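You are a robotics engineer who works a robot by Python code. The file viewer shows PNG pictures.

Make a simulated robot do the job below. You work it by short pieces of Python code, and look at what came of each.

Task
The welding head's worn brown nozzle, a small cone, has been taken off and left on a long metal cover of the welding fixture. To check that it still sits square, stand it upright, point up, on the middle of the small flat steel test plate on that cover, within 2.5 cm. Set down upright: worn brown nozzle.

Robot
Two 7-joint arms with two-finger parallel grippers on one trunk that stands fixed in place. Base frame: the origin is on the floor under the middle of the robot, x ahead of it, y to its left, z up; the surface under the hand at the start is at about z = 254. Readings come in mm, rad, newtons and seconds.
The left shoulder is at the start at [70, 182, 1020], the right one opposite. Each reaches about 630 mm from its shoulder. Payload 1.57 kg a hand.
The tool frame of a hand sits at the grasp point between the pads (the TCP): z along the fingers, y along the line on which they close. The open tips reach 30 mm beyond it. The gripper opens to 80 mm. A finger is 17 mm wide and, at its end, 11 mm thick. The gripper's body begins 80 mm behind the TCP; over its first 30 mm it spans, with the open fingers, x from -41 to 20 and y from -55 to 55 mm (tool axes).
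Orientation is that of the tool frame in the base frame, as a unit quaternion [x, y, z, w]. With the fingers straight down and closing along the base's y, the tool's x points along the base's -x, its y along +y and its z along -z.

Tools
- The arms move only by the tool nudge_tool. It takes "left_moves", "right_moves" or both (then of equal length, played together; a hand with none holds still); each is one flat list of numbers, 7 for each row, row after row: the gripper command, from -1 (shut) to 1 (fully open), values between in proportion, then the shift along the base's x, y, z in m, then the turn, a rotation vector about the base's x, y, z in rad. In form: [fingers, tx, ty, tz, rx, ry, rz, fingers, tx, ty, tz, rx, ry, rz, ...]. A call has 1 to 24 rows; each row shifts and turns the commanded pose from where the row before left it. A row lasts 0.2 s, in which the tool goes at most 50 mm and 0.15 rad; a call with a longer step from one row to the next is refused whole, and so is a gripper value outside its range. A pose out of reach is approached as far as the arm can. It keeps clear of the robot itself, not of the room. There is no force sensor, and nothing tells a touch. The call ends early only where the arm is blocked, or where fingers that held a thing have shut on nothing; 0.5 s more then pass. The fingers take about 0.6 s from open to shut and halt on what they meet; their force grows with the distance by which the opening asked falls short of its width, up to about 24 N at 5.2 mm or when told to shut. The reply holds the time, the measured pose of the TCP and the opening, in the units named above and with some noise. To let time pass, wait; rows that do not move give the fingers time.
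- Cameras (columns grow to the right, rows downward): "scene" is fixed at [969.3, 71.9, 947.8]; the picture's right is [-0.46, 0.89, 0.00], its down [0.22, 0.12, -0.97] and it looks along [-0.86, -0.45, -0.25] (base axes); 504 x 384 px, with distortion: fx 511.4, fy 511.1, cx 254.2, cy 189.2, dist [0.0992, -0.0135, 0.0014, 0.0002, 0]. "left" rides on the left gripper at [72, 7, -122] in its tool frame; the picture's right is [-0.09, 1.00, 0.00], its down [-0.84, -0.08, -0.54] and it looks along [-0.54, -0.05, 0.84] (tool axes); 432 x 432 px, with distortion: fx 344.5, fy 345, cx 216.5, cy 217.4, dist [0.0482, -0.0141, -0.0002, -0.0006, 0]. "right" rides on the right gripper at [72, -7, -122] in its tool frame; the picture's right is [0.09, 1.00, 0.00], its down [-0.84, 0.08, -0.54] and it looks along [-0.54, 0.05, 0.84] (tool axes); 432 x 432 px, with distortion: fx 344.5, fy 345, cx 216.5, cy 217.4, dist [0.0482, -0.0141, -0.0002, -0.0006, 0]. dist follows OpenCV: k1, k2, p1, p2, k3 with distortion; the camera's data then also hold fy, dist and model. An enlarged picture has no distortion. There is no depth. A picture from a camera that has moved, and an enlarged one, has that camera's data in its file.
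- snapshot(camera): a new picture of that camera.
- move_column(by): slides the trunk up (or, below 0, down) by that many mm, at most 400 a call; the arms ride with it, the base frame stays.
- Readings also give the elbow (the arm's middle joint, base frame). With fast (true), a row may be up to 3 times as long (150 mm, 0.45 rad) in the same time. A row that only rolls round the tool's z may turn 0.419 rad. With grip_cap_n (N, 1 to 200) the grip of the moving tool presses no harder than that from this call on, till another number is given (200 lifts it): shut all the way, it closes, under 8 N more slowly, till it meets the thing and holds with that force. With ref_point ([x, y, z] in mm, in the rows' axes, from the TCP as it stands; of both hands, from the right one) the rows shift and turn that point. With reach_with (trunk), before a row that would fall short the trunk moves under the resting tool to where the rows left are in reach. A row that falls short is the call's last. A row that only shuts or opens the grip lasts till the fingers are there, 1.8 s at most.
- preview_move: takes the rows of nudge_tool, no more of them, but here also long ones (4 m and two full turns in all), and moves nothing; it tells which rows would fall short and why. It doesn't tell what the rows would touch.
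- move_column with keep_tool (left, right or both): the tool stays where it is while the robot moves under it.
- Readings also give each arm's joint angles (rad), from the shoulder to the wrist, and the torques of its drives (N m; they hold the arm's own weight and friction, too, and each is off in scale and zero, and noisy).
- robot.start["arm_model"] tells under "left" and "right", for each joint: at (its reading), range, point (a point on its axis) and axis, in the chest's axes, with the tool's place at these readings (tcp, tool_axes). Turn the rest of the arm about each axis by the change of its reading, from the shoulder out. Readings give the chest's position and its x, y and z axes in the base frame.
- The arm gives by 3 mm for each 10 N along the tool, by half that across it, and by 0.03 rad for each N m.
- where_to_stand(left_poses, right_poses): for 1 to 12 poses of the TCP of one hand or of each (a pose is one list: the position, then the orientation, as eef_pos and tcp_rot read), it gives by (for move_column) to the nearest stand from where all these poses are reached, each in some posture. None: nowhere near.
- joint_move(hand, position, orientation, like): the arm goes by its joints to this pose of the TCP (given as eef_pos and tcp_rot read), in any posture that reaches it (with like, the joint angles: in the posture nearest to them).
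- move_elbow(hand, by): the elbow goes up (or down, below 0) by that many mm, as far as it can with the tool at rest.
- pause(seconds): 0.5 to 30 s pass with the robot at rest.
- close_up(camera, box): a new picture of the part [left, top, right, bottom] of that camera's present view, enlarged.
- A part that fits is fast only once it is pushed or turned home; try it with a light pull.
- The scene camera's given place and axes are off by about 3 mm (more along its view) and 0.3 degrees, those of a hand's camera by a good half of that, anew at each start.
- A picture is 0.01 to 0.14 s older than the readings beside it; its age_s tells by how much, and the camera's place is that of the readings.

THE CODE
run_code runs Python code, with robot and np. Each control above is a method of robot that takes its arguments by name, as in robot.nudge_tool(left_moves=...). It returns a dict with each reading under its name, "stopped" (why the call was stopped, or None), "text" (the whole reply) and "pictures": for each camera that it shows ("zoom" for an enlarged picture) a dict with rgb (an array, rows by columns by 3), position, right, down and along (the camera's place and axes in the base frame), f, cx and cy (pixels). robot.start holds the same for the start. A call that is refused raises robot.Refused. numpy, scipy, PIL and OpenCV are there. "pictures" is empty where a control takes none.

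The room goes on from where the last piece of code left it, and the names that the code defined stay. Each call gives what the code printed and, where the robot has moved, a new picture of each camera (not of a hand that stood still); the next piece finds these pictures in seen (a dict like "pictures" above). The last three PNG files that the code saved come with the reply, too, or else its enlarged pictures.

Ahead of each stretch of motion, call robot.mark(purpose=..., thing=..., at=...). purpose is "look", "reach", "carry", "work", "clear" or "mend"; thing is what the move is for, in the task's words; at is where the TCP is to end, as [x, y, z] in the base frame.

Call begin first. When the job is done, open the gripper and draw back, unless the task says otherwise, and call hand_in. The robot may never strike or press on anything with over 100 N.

Request:
begin()

```text
The code runs in /workdir/runs/start0.
time: 0.0
left_eef_pos: [329.2, -8.4, 838.8]
left_tcp_rot: [0.001, 1.0, 0.001, -0.001]
left_gripper_width: 79.8
left_joint angles: [1.285, 0.054, -1.112, 1.635, 1.285, -2.012, 1.449]
left_joint torques: [6.84, -0.61, 3.99, 0.82, 0.05, -0.01, -0.01]
left_elbow: [281.3, 175.2, 968.7]
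right_eef_pos: [273.3, -307.5, 887.0]
right_tcp_rot: [-0.001, 1.0, 0.0, -0.001]
right_gripper_width: 80.1
right_joint angles: [0.866, 1.431, -0.415, 2.096, 1.724, -2.009, 0.642]
right_joint torques: [2.72, 3.24, 2.66, -0.23, -0.04, -0.03, 0.0]
right_elbow: [112.0, -398.4, 1011.2]
trunk travel left (down, up): [-658.0, 282.0]
chest position: [3.7, -1.8, 1021.5]
chest axes: [[1.0, 0.0, -0.0022], [0.0, 1.0, 0.0018], [0.0022, -0.0018, 1.0]]
at 0 s; pictures: scene, right, left
```

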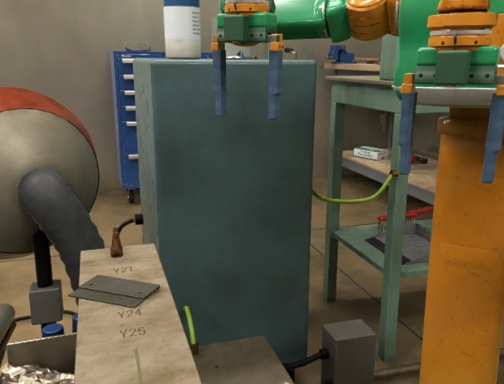

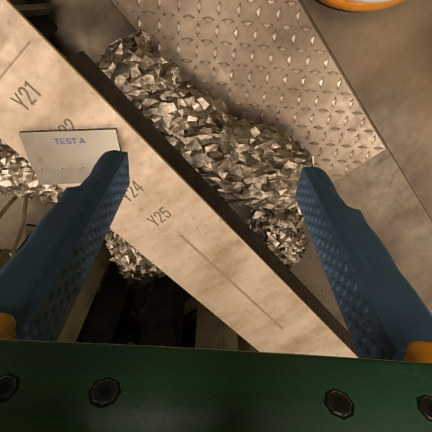

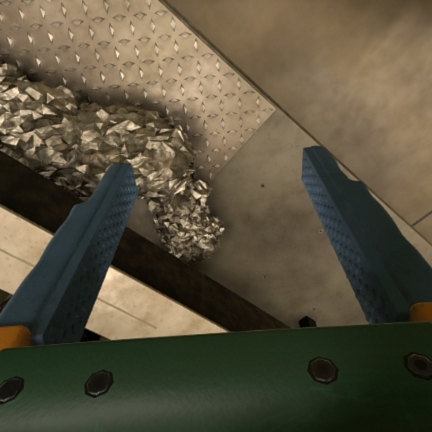

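```python
import json
from PIL import Image
print({k:(v if k not in('pictures','text') else None) for k,v in robot.start.items()})
for c,p in robot.start['pictures'].items():
    print(c,{k:v for k,v in p.items() if k!='rgb'})
Image.fromarray(robot.start['pictures']['scene']['rgb']).resize((1512,1152),Image.LANCZOS).save('s.png')
z1=robot.close_up(camera='scene',box=[60,200,186,326])
z2=robot.close_up(camera='scene',box=[85,205,149,269])
for i,z in enumerate([z1,z2]):
    p=z['pictures']['zoom'];print({k:v for k,v in p.items() if k!='rgb'},p['rgb'].shape)
    Image.fromarray(p['rgb']).save(f'z{i}.png')
```

```text
{'stopped': None, 'text': None, 'time': 0.0, 'left_eef_pos': [329.2, -8.4, 838.8], 'left_tcp_rot': [0.001, 1.0, 0.001, -0.001], 'left_gripper_width': 79.8, 'left_joint angles': [1.285, 0.054, -1.112, 1.635, 1.285, -2.012, 1.449], 'left_joint torques': [6.84, -0.61, 3.99, 0.82, 0.05, -0.01, -0.01], 'left_elbow': [281.3, 175.2, 968.7], 'right_eef_pos': [273.3, -307.5, 887.0], 'right_tcp_rot': [-0.001, 1.0, 0.0, -0.001], 'right_gripper_width': 80.1, 'right_joint angles': [0.866, 1.431, -0.415, 2.096, 1.724, -2.009, 0.642], 'right_joint torques': [2.72, 3.24, 2.66, -0.23, -0.04, -0.03, 0.0], 'right_elbow': [112.0, -398.4, 1011.2], 'trunk travel left (down, up)': [-658.0, 282.0], 'chest position': [3.7, -1.8, 1021.5], 'chest axes': [[1.0, 0.0, -0.0022], [0.0, 1.0, 0.0018], [0.0022, -0.0018, 1.0]], 'pictures': None, 'arm_model': {'left': {'at': [1.28509, 0.0548, -1.1123, 1.63572, 1.28491, -2.01219, 1.44897], 'range': [[-1.15192, 2.96706], [-0.40143, 2.56563], [-2.56563, 2.56563], [0.03491, 2.51327], [-2.86234, 2.86234], [-2.00713, 2.00713], [-3.00197, 3.00197]], 'point': [[67.8, 131.6, -0.3], [67.8, 183.9, -0.4], [130.6, 187.4, -18.7], [281.0, 175.7, -52.2], [309.6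, 117.8, -30.1], [324.5, -5.1, 28.9], [324.7, -5.2, -26.1]], 'axis': [[0.0, -1.0, 0.0018], [0.2797, 0.0017, 0.9601], [-0.9586, -0.0543, 0.2794], [-0.2275, -0.4434, -0.8669], [-0.1085, 0.8963, -0.43], [-0.9926, -0.1214, -0.0026], [-0.003, 0.0027, 1.0]], 'slides': [False, False, False, False, False, False, False], 'tcp': [325.1, -5.7, -181.1], 'tool_axes': [[-1.0, 0.0001, -0.003], [0.0001, 1.0, -0.0027], [0.003, -0.0027, -1.0]]}, 'right': {'at': [0.86638, 1.43082, -0.41609, 2.09527, 1.72491, -2.00922, 0.64298], 'range': [[-1.15192, 2.96706], [-0.40143, 2.56563], [-2.56563, 2.56563], [0.03491, 2.51327], [-2.86234, 2.86234], [-2.00713, 2.00713], [-3.00197, 3.00197]], 'point': [[67.8, -128.0, 0.2], [67.8, -180.2, 0.3], [74.7, -245.1, -5.5], [111.1, -395.2, -9.2], [169.8, -378.6, 21.4], [268.9, -303.8, 79.7], [269.0, -304.0, 24.7]], 'axis': [[0.0, -1.0, 0.0018], [-0.6459, -0.0014, -0.7634], [0.1065, -0.9904, -0.0884], [-0.4305, -0.126, 0.8938], [0.7224, 0.5455, 0.4249], [0.6008, -0.7994, 0.0048], [0.0032, -0.0037, -1.0]], 'slides': [False, False, False, False, False, False, False], 'tcp': [269.5, -304.6, -130.3], 'tool_axes': [[-1.0, -0.0015, -0.0031], [-0.0015, 1.0, -0.0037], [0.0032, -0.0037, -1.0]]}}}
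scene {'position': array([969.3,  71.9, 947.8]), 'right': array([-0.461 ,  0.8874,  0.    ]), 'down': array([ 0.223 ,  0.1158, -0.9679]), 'along': array([-0.8589, -0.4462, -0.2513]), 'f': 511.4, 'cx': 254.2, 'cy': 189.2, 'fy': 511.1, 'dist': array([ 0.0992, -0.0135,  0.0014,  0.0002,  0.    ]), 'model': 'radial', 'age_s': 0.111}
right {'position': array([ 200.7, -314. , 1009.9]), 'right': array([-9.300e-02,  9.957e-01,  4.000e-04]), 'down': array([0.8375, 0.0779, 0.5407]), 'along': array([ 0.5383,  0.0507, -0.8412]), 'f': 344.5, 'cx': 216.5, 'cy': 217.4, 'fy': 345.0, 'dist': array([ 0.0482, -0.0141, -0.0002, -0.0006,  0.    ]), 'model': 'radial', 'age_s': 0.032}
left {'position': array([256.4,  -2.2, 959.9]), 'right': array([0.0924, 0.9957, 0.0019]), 'down': array([ 0.838 , -0.0789,  0.5398]), 'along': array([ 0.5376, -0.0483, -0.8418]), 'f': 344.5, 'cx': 216.5, 'cy': 217.4, 'fy': 345.0, 'dist': array([ 0.0482, -0.0141, -0.0002, -0.0006,  0.    ]), 'model': 'radial', 'age_s': 0.047}
{'position': array([969.3,  71.9, 947.8]), 'right': array([-0.461 ,  0.8874,  0.    ]), 'down': array([ 0.223 ,  0.1158, -0.9679]), 'along': array([-0.8589, -0.4462, -0.2513]), 'f': 1565.8, 'cx': 648.6, 'cy': -32.5, 'age_s': 0.111} (383, 504, 3)
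{'position': array([969.3,  71.9, 947.8]), 'right': array([-0.461 ,  0.8874,  0.    ]), 'down': array([ 0.223 ,  0.1158, -0.9679]), 'along': array([-0.8589, -0.4462, -0.2513]), 'f': 3072.2, 'cx': 1068.6, 'cy': -93.6, 'age_s': 0.111} (383, 504, 3)
at 0 s; pictures: s.png, z0.png, z1.png
```

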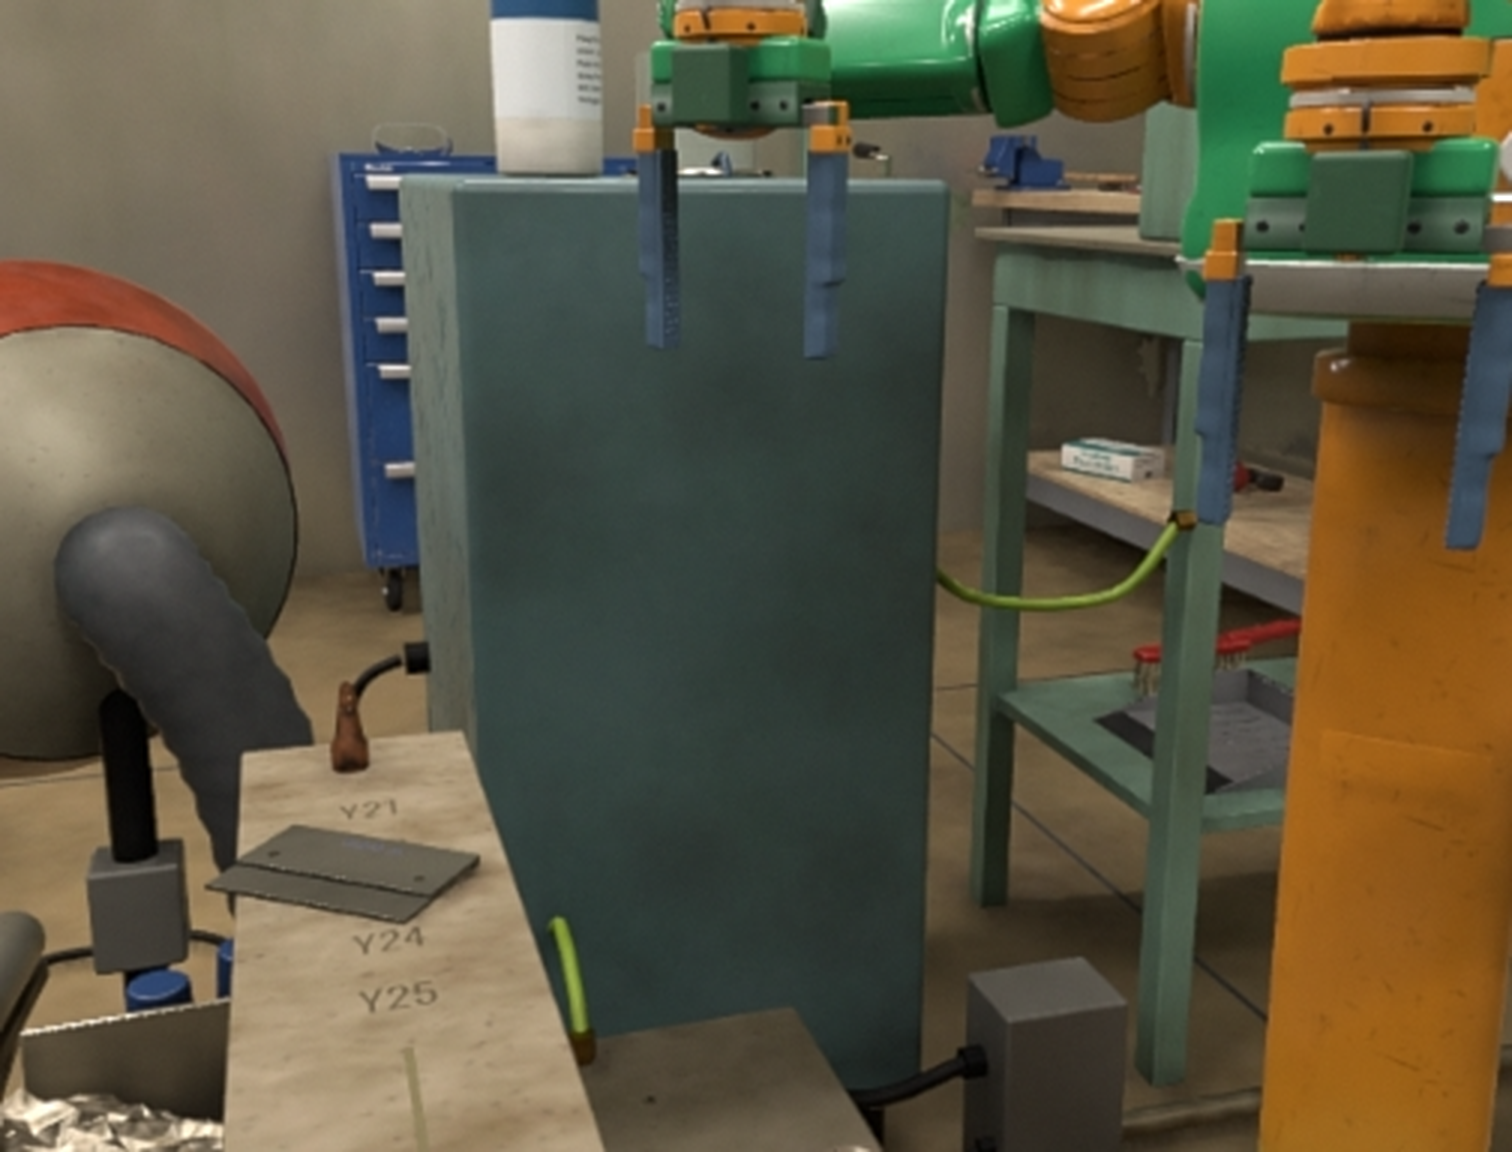

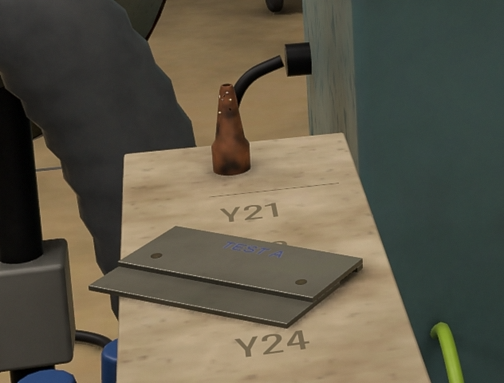

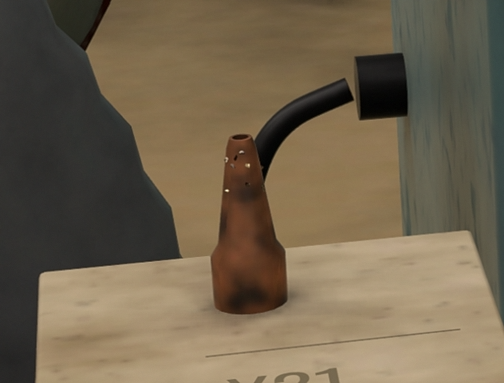

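```python
Z={}
def zoom(name,cam,box):
    p=robot.close_up(camera=cam,box=box)['pictures']['zoom']
    Z[name]=p
    im=Image.fromarray(p['rgb']); im=im.resize((im.width*2,im.height*2),Image.LANCZOS); im.save(name+'.png')
    print(name,{k:v for k,v in p.items() if k!='rgb'},p['rgb'].shape)
Z['noz']=z2['pictures']['zoom']
zoom('ps','scene',[62,250,166,329])
zoom('pr','right',[0,70,180,250])
Image.fromarray(robot.start['pictures']['right']['rgb']).resize((1296,1296),Image.LANCZOS).save('r.png')
```

```text
ps {'position': array([969.3,  71.9, 947.8]), 'right': array([-0.461 ,  0.8874,  0.    ]), 'down': array([ 0.223 ,  0.1158, -0.9679]), 'along': array([-0.8589, -0.4462, -0.2513]), 'f': 2494.3, 'cx': 926.6, 'cy': -292.0, 'age_s': 0.111} (383, 504, 3)
pr {'position': array([ 200.7, -314. , 1009.9]), 'right': array([-9.300e-02,  9.957e-01,  4.000e-04]), 'down': array([0.8375, 0.0779, 0.5407]), 'along': array([ 0.5383,  0.0507, -0.8412]), 'f': 834.5, 'cx': 517.3, 'cy': 353.1, 'age_s': 0.032} (432, 432, 3)
at 0 s; pictures: ps.png, pr.png, r.png
```

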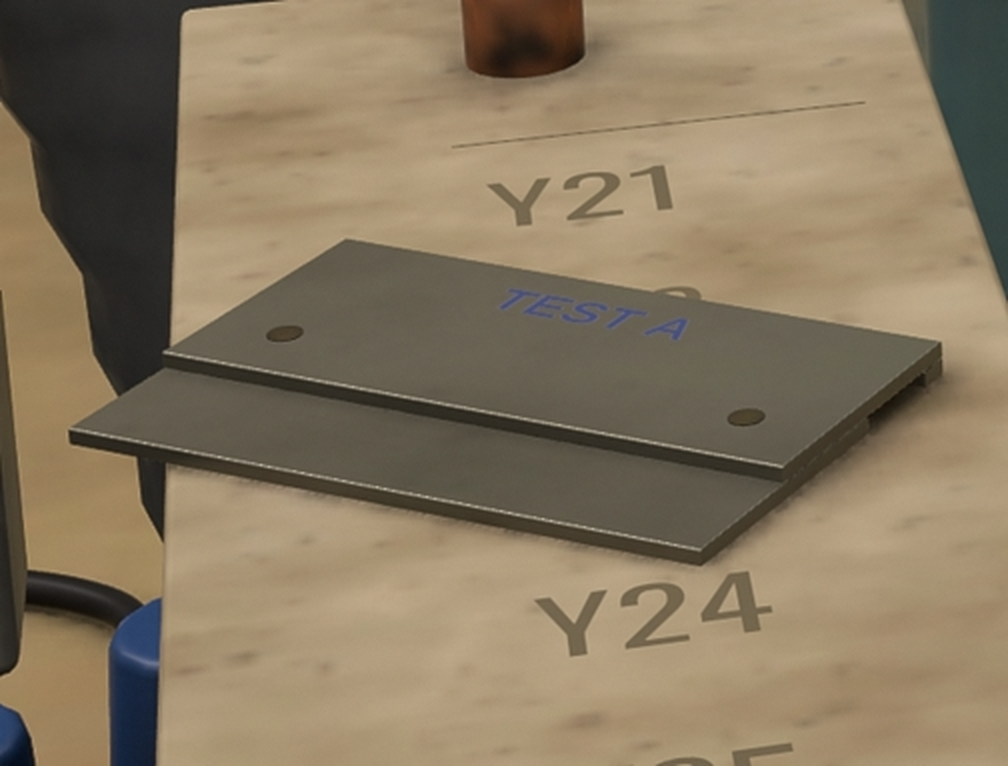

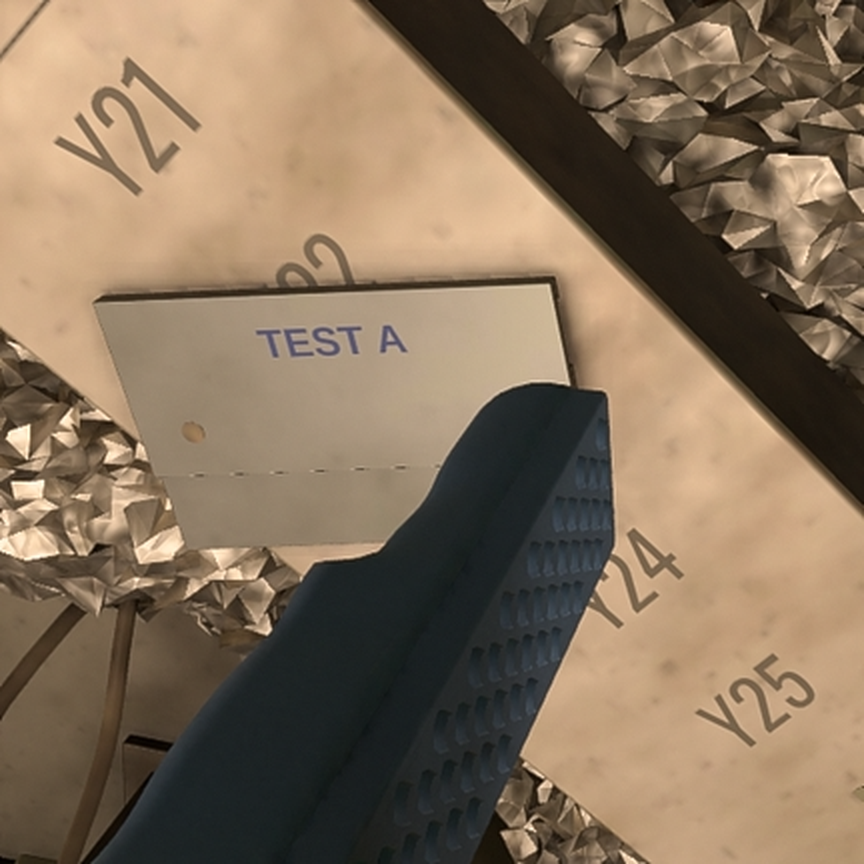

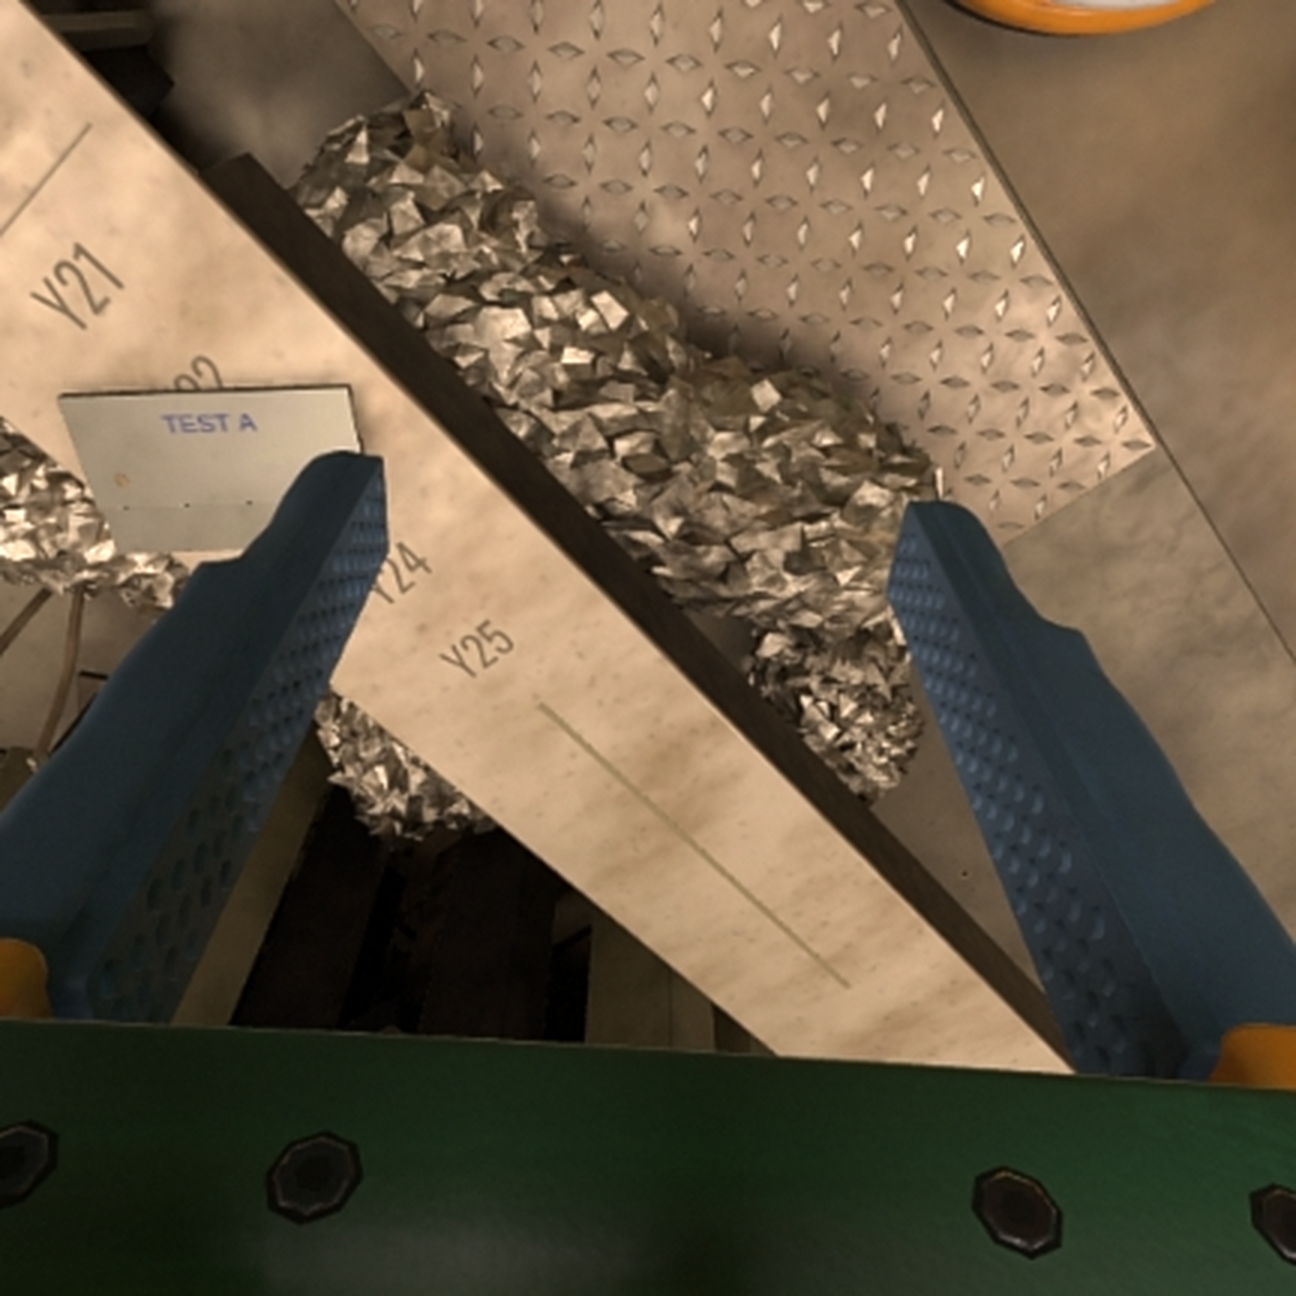

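```python
import cv2
def ray(p,u,v):
    if 'dist' in p and p.get('dist') is not None:
        K=np.array([[p['f'],0,p['cx']],[0,p.get('fy',p['f']),p['cy']],[0,0,1]])
        x,y=cv2.undistortPoints(np.array([[[u,v]]],float),K,np.array(p['dist'],float))[0,0]
    else:
        x=(u-p['cx'])/p['f'];y=(v-p['cy'])/p['f']
    d=x*np.array(p['right'])+y*np.array(p['down'])+np.array(p['along'])
    return np.array(p['position'],float),d/np.linalg.norm(d)
def r2(name,u,v,s=2): return ray(Z[name],(u+.5)/s-.5,(v+.5)/s-.5)
def tri(*rs):
    A=np.zeros((3,3));b=np.zeros(3)
    for o,d in rs:
        M=np.eye(3)-np.outer(d,d);A+=M;b+=M@o
    X=np.linalg.solve(A,b)
    return X,[np.linalg.norm(np.cross(X-o,d)) for o,d in rs]
def onz(r,z):
    o,d=r;return o+d*(z-o[2])/d[2]
def proj(p,X):
    v=np.array(X)-p['position'];c=np.array([v@p['right'],v@p['down'],v@p['along']])
    x,y=c[0]/c[2],c[1]/c[2]
    if p.get('dist') is not None:
        k1,k2,p1,p2,k3=p['dist'];r=x*x+y*y;s=1+k1*r+k2*r*r
        x,y=x*s+2*p1*x*y+p2*(r+2*x*x),y*s+p1*(r+2*y*y)+2*p2*x*y
    return np.array([p['cx']+p['f']*x,p['cy']+p.get('fy',p['f'])*y])
np.set_printoptions(precision=1,suppress=True)
pairs={'c1':((346,239),(95,301)),'c2':((941,342),(551,282)),'dot':((284,333),(193,432)),'c_low':((69,430),(186,548)),'step':((163,352),(160,476)),
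'Y21foot':((524,225),(137,193)),'Y24foot':((578,656),(620,627)),'line':((864,102),None)}
for k,(a,b) in pairs.items():
    if b: print(k,*tri(r2('ps',*a),r2('pr',*b)))
```

```text
c1 [ 368.  -542.4  586.5] [np.float64(1.786499492160591), np.float64(1.7864994921607382)]
c2 [ 352.4 -424.2  585.5] [np.float64(1.7971132434711001), np.float64(1.797113243471042)]
dot [ 402.7 -523.2  587.1] [np.float64(1.911591509349149), np.float64(1.911591509349034)]
c_low [ 440.9 -533.3  583.5] [np.float64(1.9514659891772292), np.float64(1.9514659891772934)]
step [ 417.4 -535.3  586.8] [np.float64(1.3488046836674772), np.float64(1.3488046836673546)]
Y21foot [ 339.9 -528.   581.4] [np.float64(2.4164294213383557), np.float64(2.4164294213384987)]
Y24foot [ 457.4 -411.6  580.8] [np.float64(1.9456360372262076), np.float64(1.9456360372261314)]
at 0 s; pictures: none, as the robot has not moved
```

```python
zoom('n2','scene',[98,222,138,262])
zc=580.7
for k,(uv,z) in {'c1':((346,239),586.5),'c2':((941,342),586.5),'s1':((163,352),586.5),'s2':((783,467),586.5),'l1':((69,430),583.5),'l2':((701,550),583.5),'cornerL':((183,10),zc),'edgeL':((159,760),zc),'edgeR1':((903,0),zc),'edgeR2':((1005,275),zc)}.items():
    print(k,onz(r2('ps',*uv),z))
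for k,uv in {'base':(250.5,301),'front':(251,314),'l':(214,303),'r':(287,299),'cl':(40,273),'cr':(469,231)}.items():
    print(k,onz(ray(Z['noz'],*uv),zc))
zoom('wide','scene',[0,120,260,384])
```

```text
n2 {'position': array([969.3,  71.9, 947.8]), 'right': array([-0.5,  0.9,  0. ]), 'down': array([ 0.2,  0.1, -1. ]), 'along': array([-0.9, -0.4, -0.3]), 'f': 4912.9, 'cx': 1549.4, 'cy': -311.6, 'age_s': 0.111} (383, 504, 3)
c1 [ 368.9 -539.5  586.5]
c2 [ 354.5 -420.4  586.5]
s1 [ 417.6 -533.5  586.5]
s2 [ 403.3 -414.2  586.5]
l1 [ 441.8 -530.   583.5]
l2 [ 426.8 -411.2  583.5]
cornerL [ 290.1 -659.   580.7]
edgeL [ 508.8 -441.8  580.7]
edgeR1 [ 219.  -534.1  580.7]
edgeR2 [ 317.4 -435.2  580.7]
base [ 277.8 -580.6  580.7]
front [ 286.1 -572.9  580.7]
l [ 284.5 -589.7  580.7]
r [ 271.2 -571.4  580.7]
cl [ 290.8 -658.2  580.7]
cr [ 195.4 -558.5  580.7]
wide {'position': array([969.3,  71.9, 947.8]), 'right': array([-0.5,  0.9,  0. ]), 'down': array([ 0.2,  0.1, -1. ]), 'along': array([-0.9, -0.4, -0.3]), 'f': 749.8, 'cx': 373.6, 'cy': 101.3, 'age_s': 0.111} (383, 504, 3)
at 0 s; pictures: n2.png, wide.png
```

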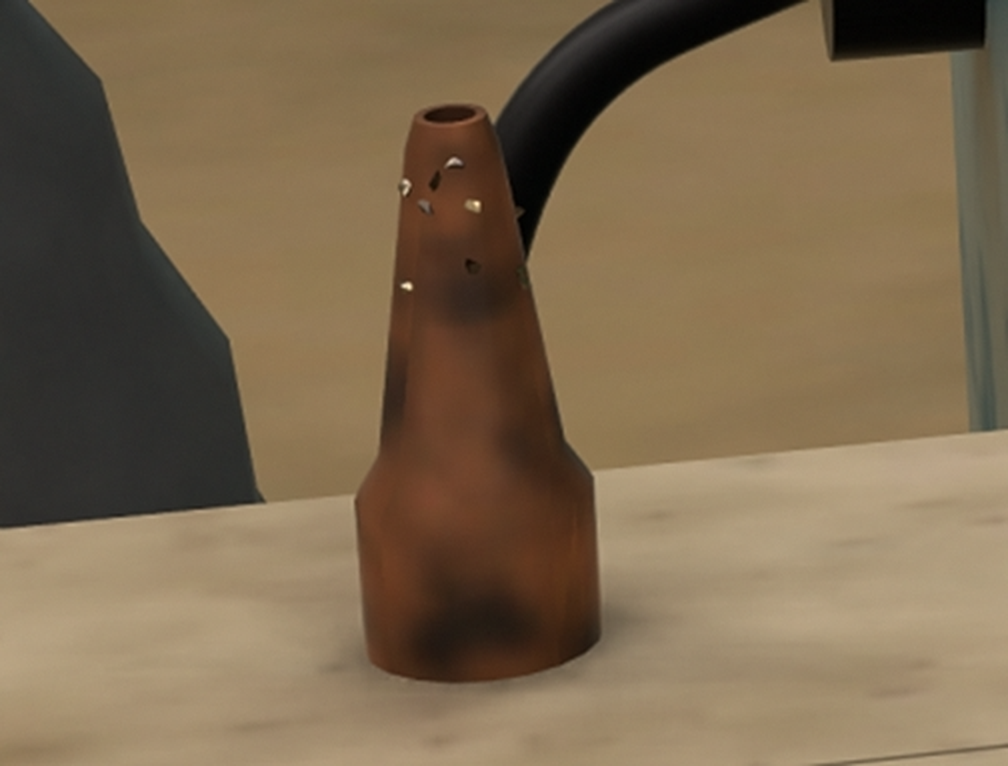

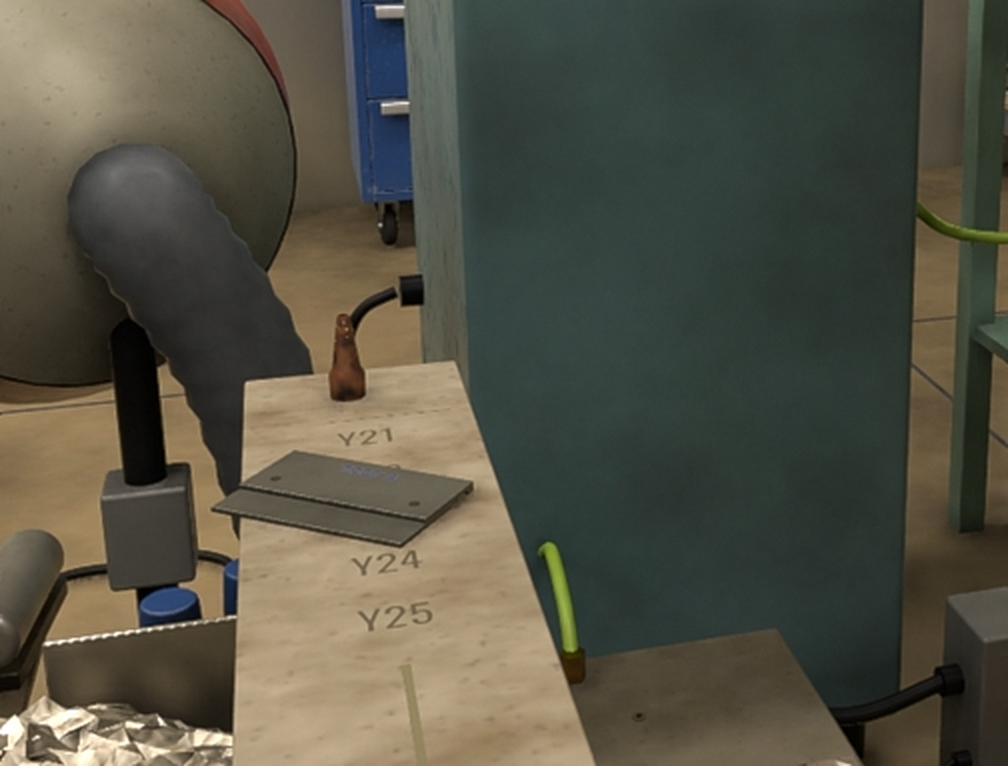

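```python
from scipy.spatial.transform import Rotation as R
Rd=R.from_quat([0,1,0,0])
def ori(yaw,tilt): return R.from_euler('z',yaw,degrees=True)*R.from_euler('y',-tilt,degrees=True)*Rd
N=np.array([276.5,-583.0,zc]); P=np.array([392,-478,586.5])
# nozzle profile
B=onz(r2('n2',484,641),zc);print('base',B)
for h in (0,15,16,17,20,54,55,56): print(h,(proj(Z['n2'],B+[0,0,h])+.5)*2-.5)
def tcp_for(base,yaw,tilt,clear=3.5,back=4.0):
    t=np.radians(tilt);u=np.array([np.cos(np.radians(yaw)),np.sin(np.radians(yaw)),0])
    tip=base+u*back+[0,0,clear+8.5*np.sin(t)]
    return tip-30*ori(yaw,tilt).apply([0,0,1])
for tilt in (0,15,20,25,30,35,40):
    poses=[]
    for b,y in ((N,-58),(P,-45)):
        g=tcp_for(b,y,tilt);q=ori(y,tilt).as_quat()
        poses+= [list(g)+list(q),list(g+[0,0,40])+list(q)]
    try:
        r=robot.where_to_stand(right_poses=[[float(x) for x in p] for p in poses]);print(tilt,r['text'])
    except robot.Refused as e: print(tilt,e)
zoom('fing','scene',[195,30,305,130])
```

```text
base [ 278.1 -580.2  580.7]
0 [483.8 641.4]
15 [473.7 499.7]
16 [473.  490.2]
17 [472.3 480.7]
20 [470.3 452.2]
54 [446.9 126.1]
55 [446.3 116.4]
56 [445.6 106.7]
0 by: None
15 by: -200.0
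20 by: -200.0
25 by: -200.0
30 by: -200.0
35 by: -200.0
40 by: -100.0
fing {'position': array([969.3,  71.9, 947.8]), 'right': array([-0.5,  0.9,  0. ]), 'down': array([ 0.2,  0.1, -1. ]), 'along': array([-0.9, -0.4, -0.3]), 'f': 1979.6, 'cx': 268.2, 'cy': 611.6, 'age_s': 0.111} (383, 504, 3)
at 0 s; pictures: scene, fing.png
```

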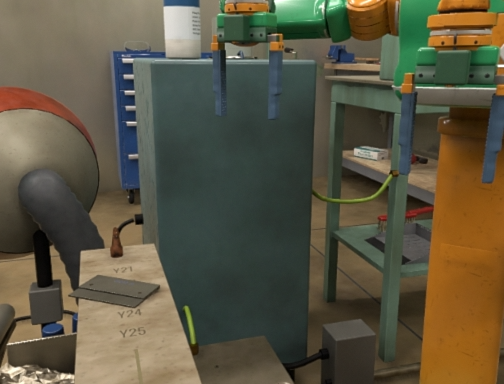

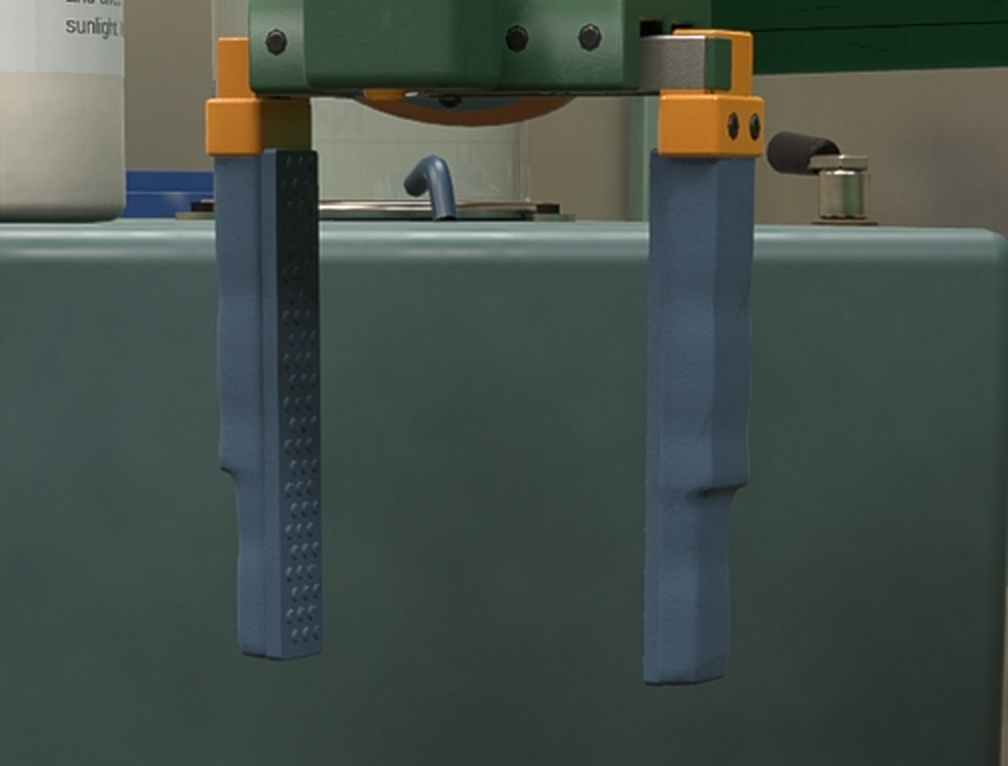

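```python
T0=np.array(robot.start['right_eef_pos'])
for dx in(8.5,-8.5):
    for dy in(-40,40): print(dx,dy,(proj(Z['fing'],T0+[dx,dy,-30])+.5)*2-.5)
from scipy.optimize import least_squares
M=robot.start['arm_model']['right']
def fk(q,chest):
    Rr=R.identity();t=np.zeros(3);pts=[]
    for i in range(7):
        a=np.array(M['axis'][i]);p=np.array(M['point'][i]);pts.append(Rr.apply(p)+t+chest)
        Ri=R.from_rotvec(a/np.linalg.norm(a)*(q[i]-M['at'][i]));ti=p-Ri.apply(p)
        t=Rr.apply(ti)+t;Rr=Rr*Ri
    return Rr.apply(M['tcp'])+t+chest,Rr*R.from_matrix(np.array(M['tool_axes']).T),pts
rng=np.array(M['range'])
def ik(p,Rt,q0,chest):
    def f(q):
        a,b,_=fk(q,chest);return np.r_[a-p,300*(b*Rt.inv()).as_rotvec(),1.0*(q-q0)]
    s=least_squares(f,np.clip(q0,rng[:,0]+1e-3,rng[:,1]-1e-3),bounds=(rng[:,0],rng[:,1]));return s.x,np.linalg.norm(s.fun[:6])
np.set_printoptions(precision=2,suppress=True,linewidth=170)
for by in(-150,-200):
  ch=np.array(robot.start['chest position'])+[0,0,by]
  for tilt in(25,30,35):
    q=np.array(M['at'])
    g=tcp_for(N,-58,tilt);pl=tcp_for(P,-45,tilt)
    for nm,p,y in(('pre',g-80*ori(-58,tilt).apply([0,0,1]),-58),('g',g,-58),('lift',g+[0,0,35],-58),('pl',pl,-45)):
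        q,e=ik(p,ori(y,tilt),q,ch);print(by,tilt,nm,p,q,round(e,1),fk(q,ch)[2][3])
```

```text
8.5 -40 [263.7 659.9]
8.5 40 [618.5 681.5]
-8.5 -40 [306.6 651.5]
-8.5 40 [656.7 672.4]
-150 25 pre [ 253.98 -546.97  687.49] [ 0.92  1.96 -1.18  1.64  1.47 -1.03  0.83] 0.0 [  25.04 -391.53  917.94]
-150 25 g [ 271.9  -575.64  614.98] [ 0.84  1.72 -1.32  1.32  1.48 -0.8   0.76] 0.0 [  66.43 -401.13  883.97]
-150 25 lift [ 271.9  -575.64  649.98] [ 0.88  1.78 -1.22  1.36  1.48 -0.93  0.72] 0.0 [  57.   -399.93  893.86]
-150 25 pl [ 385.86 -471.86  620.78] [ 1.01  1.4  -1.19  1.45  1.15 -1.11  0.93] 0.0 [ 124.43 -393.81  848.85]
-150 30 pre [ 249.47 -539.75  683.71] [ 0.98  2.04 -1.29  1.81  1.31 -0.94  1.  ] 0.0 [   9.46 -386.79  920.81]
-150 30 g [ 270.67 -573.67  614.43] [ 0.91  1.78 -1.44  1.46  1.29 -0.7   0.96] 0.0 [  55.2  -400.29  888.4 ]
-150 30 lift [ 270.67 -573.67  649.43] [ 0.94  1.84 -1.34  1.5   1.34 -0.83  0.89] 0.0 [  44.14 -398.22  898.12]
-150 30 pl [ 384.22 -470.22  620.23] [ 1.03  1.46 -1.29  1.58  1.04 -1.03  1.09] 0.0 [ 113.94 -396.65  854.07]
-150 35 pre [ 245.19 -532.89  679.18] [ 1.06  2.09 -1.41  1.95  1.1  -0.89  1.18] 0.0 [  -3.81 -382.81  918.64]
-150 35 g [ 269.5  -571.8   613.65] [ 0.99  1.81 -1.57  1.57  1.05 -0.65  1.2 ] 0.0 [  45.78 -399.35  888.79]
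-150 35 lift [ 269.5  -571.8   648.65] [ 1.02  1.88 -1.46  1.63  1.14 -0.77  1.08] 0.0 [  33.21 -396.51  898.42]
-150 35 pl [ 382.66 -468.66  619.45] [ 1.08  1.5  -1.41  1.68  0.88 -0.97  1.26] 0.0 [ 106.29 -398.28  857.48]
-200 25 pre [ 253.98 -546.97  687.49] [ 1.    1.97 -1.01  1.6   1.49 -1.27  0.75] 0.0 [  21.32 -390.61  868.19]
-200 25 g [ 271.9  -575.64  614.98] [ 0.92  1.8  -1.2   1.37  1.48 -1.    0.7 ] 0.0 [  53.62 -399.49  845.68]
-200 25 lift [ 271.9  -575.64  649.98] [ 0.96  1.82 -1.07  1.37  1.47 -1.15  0.66] 0.0 [  49.76 -398.55  850.47]
-200 25 pl [ 385.86 -471.86  620.78] [ 1.07  1.43 -1.05  1.49  1.17 -1.3   0.87] 0.0 [ 120.78 -395.47  808.  ]
-200 30 pre [ 249.47 -539.75  683.71] [ 1.07  2.06 -1.12  1.79  1.4  -1.16  0.88] 0.0 [   2.23 -384.45  870.83]
-200 30 g [ 270.67 -573.67  614.43] [ 1.    1.86 -1.32  1.52  1.35 -0.9   0.86] 0.0 [  39.65 -397.48  849.08]
-200 30 lift [ 270.67 -573.67  649.43] [ 1.03  1.89 -1.2   1.52  1.38 -1.04  0.79] 0.0 [  34.09 -395.88  854.13]
-200 30 pl [ 384.22 -470.22  620.23] [ 1.1   1.5  -1.16  1.63  1.1  -1.21  1.  ] 0.0 [ 107.52 -398.4   813.85]
-200 35 pre [ 245.19 -532.89  679.18] [ 1.13  2.13 -1.23  1.95  1.26 -1.09  1.02] 0.0 [ -13.68 -378.48  870.06]
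-200 35 g [ 269.5  -571.8   613.65] [ 1.07  1.91 -1.43  1.64  1.17 -0.83  1.02] 0.0 [  27.99 -395.4   849.33]
-200 35 lift [ 269.5  -571.8   648.65] [ 1.1   1.95 -1.3   1.65  1.24 -0.96  0.93] 0.0 [  20.94 -393.09  854.57]
-200 35 pl [ 382.66 -468.66  619.45] [ 1.14  1.55 -1.27  1.75  0.99 -1.14  1.14] 0.0 [  97.05 -399.99  817.62]
at 0 s; pictures: none, as the robot has not moved
```

```python
N=np.array([280.0,-584.5,zc]);YG=-56;TILT=28
def gv(w): return w/40-1
def rows_to(p0,R0,p1,R1,n,g0,g1,bump=None):
    s=np.linspace(0,1,n+1);s=s*s*(3-2*s)
    rv=(R1*R0.inv()).as_rotvec();out=[]
    pts=[p0+(p1-p0)*a+(0 if bump is None else bump(a)) for a in s]
    for i in range(n):
        out+=[g0+(g1-g0)*s[i+1],*((pts[i+1]-pts[i])/1000),*(rv*(s[i+1]-s[i]))]
    return [float(x) for x in out]
def st(r): return np.array(r['right_eef_pos']),R.from_quat(r['right_tcp_rot'])
RG=ori(YG,TILT);G=tcp_for(N,YG,TILT);PRE=G-80*RG.apply([0,0,1])
robot.mark(purpose='reach',thing='worn brown nozzle',at=[float(x) for x in G])
r=robot.move_column(by=-150);print(r['text'])
p0,R0=st(r)
rows=rows_to(p0,R0,PRE,RG,12,1,gv(56))
pv=robot.preview_move(right_moves=rows);print(pv['text'])
```

```text
time: 2.3
left_eef_pos: [328.7, -9.1, 688.5]
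left_tcp_rot: [0.001, 1.0, 0.002, -0.001]
left_gripper_width: 79.8
left_joint angles: [1.29, 0.052, -1.112, 1.628, 1.288, -2.014, 1.447]
left_joint torques: [6.26, -0.2, 3.82, 0.49, -0.07, 0.06, -0.04]
left_elbow: [280.7, 172.8, 821.8]
right_eef_pos: [274.8, -307.6, 738.3]
right_tcp_rot: [-0.001, 1.0, 0.001, -0.001]
right_gripper_width: 80.1
right_joint angles: [0.909, 1.435, -0.457, 2.087, 1.73, -2.009, 0.641]
right_joint torques: [2.47, 3.45, 2.64, 0.0, -0.13, 0.04, -0.03]
right_elbow: [113.5, -398.7, 861.1]
trunk travel left (down, up): [-508.0, 432.0]
chest position: [0.6, -0.3, 869.8]
chest axes: [[1.0, 0.0, -0.002], [0.0, 1.0, 0.0017], [0.002, -0.0017, 1.0]]
every row is in reach
at 2 s; pictures: scene, right, left
```

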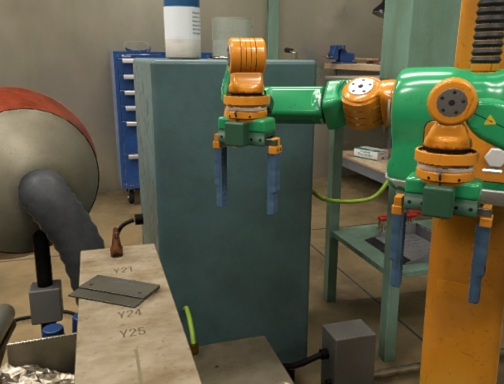

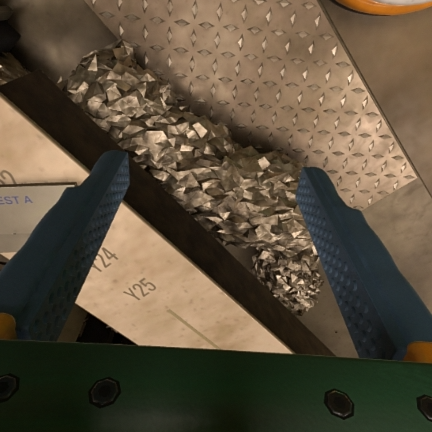

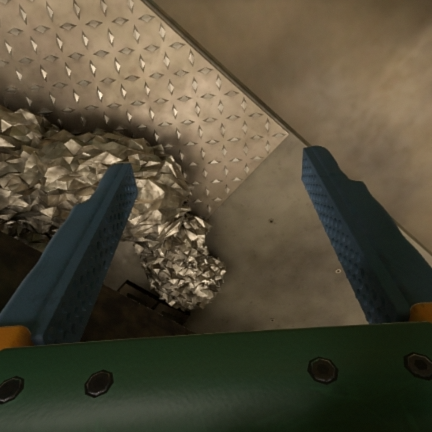

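```python
Z['r1']=seen['right']
r=robot.nudge_tool(right_moves=rows);print(r['text']);print(PRE,RG.as_quat())
```

```text
time: 5.7
left_eef_pos: [329.3, -9.2, 688.2]
left_tcp_rot: [0.001, 1.0, 0.002, -0.001]
left_gripper_width: 79.8
left_joint angles: [1.288, 0.054, -1.114, 1.628, 1.286, -2.011, 1.443]
left_joint torques: [6.91, -0.61, 4.09, 0.63, 0.05, -0.01, 0.0]
left_elbow: [285.1, 173.8, 816.6]
right_eef_pos: [253.1, -543.2, 684.9]
right_tcp_rot: [0.457, 0.856, -0.113, 0.213]
right_gripper_width: 56.7
right_joint angles: [0.843, 2.042, -1.18, 1.744, 1.443, -0.906, 0.895]
right_joint torques: [1.02, 5.22, 3.37, -0.77, -0.31, 0.17, 0.02]
right_elbow: [15.9, -385.1, 927.5]
right joints allow a turn about the tool's z of: [2.094, -3.84]
trunk travel left (down, up): [-508.0, 432.0]
chest position: [0.3, -0.8, 869.9]
chest axes: [[1.0, 0.0, -0.0017], [0.0, 1.0, 0.0023], [0.0017, -0.0023, 1.0]]
[ 253.36 -545.    685.31] [ 0.46  0.86 -0.11  0.21]
at 6 s; pictures: scene, right
```

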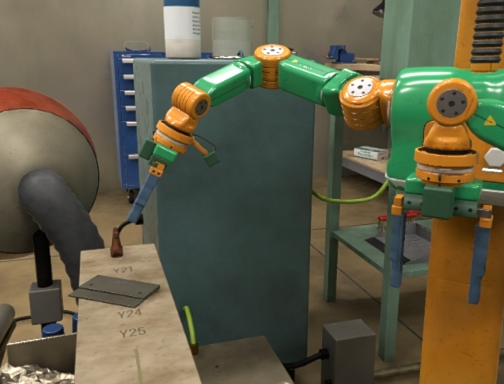

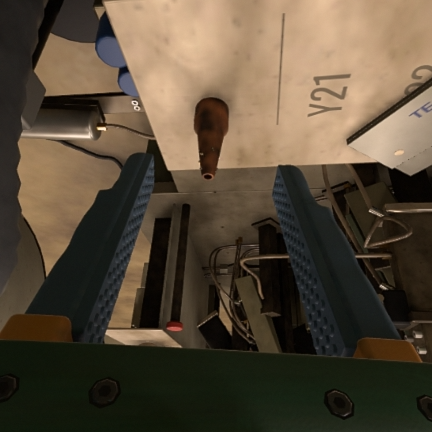

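```python
Z['r2']=seen['right'];rpre=r
zoom('nh','right',[160,85,265,190])
zoom('ph','right',[270,10,432,180])
zoom('ns','scene',[95,185,175,265])
```

```text
nh {'position': array([ 180.1, -447.5,  759.5]), 'right': array([ 0.78,  0.62, -0.04]), 'down': array([ 0.33, -0.36,  0.87]), 'along': array([ 0.53, -0.7 , -0.49]), 'f': 1420.0, 'cx': 232.3, 'cy': 542.8, 'age_s': 0.055} (432, 432, 3)
ph {'position': array([ 180.1, -447.5,  759.5]), 'right': array([ 0.78,  0.62, -0.04]), 'down': array([ 0.33, -0.36,  0.87]), 'along': array([ 0.53, -0.7 , -0.49]), 'f': 890.7, 'cx': -121.8, 'cy': 526.8, 'age_s': 0.055} (432, 432, 3)
ns {'position': array([969.3,  71.9, 947.8]), 'right': array([-0.46,  0.89,  0.  ]), 'down': array([ 0.22,  0.12, -0.97]), 'along': array([-0.86, -0.45, -0.25]), 'f': 2458.9, 'cx': 820.7, 'cy': 20.1, 'age_s': 0.1} (383, 504, 3)
at 6 s; pictures: nh.png, ph.png, ns.png
```

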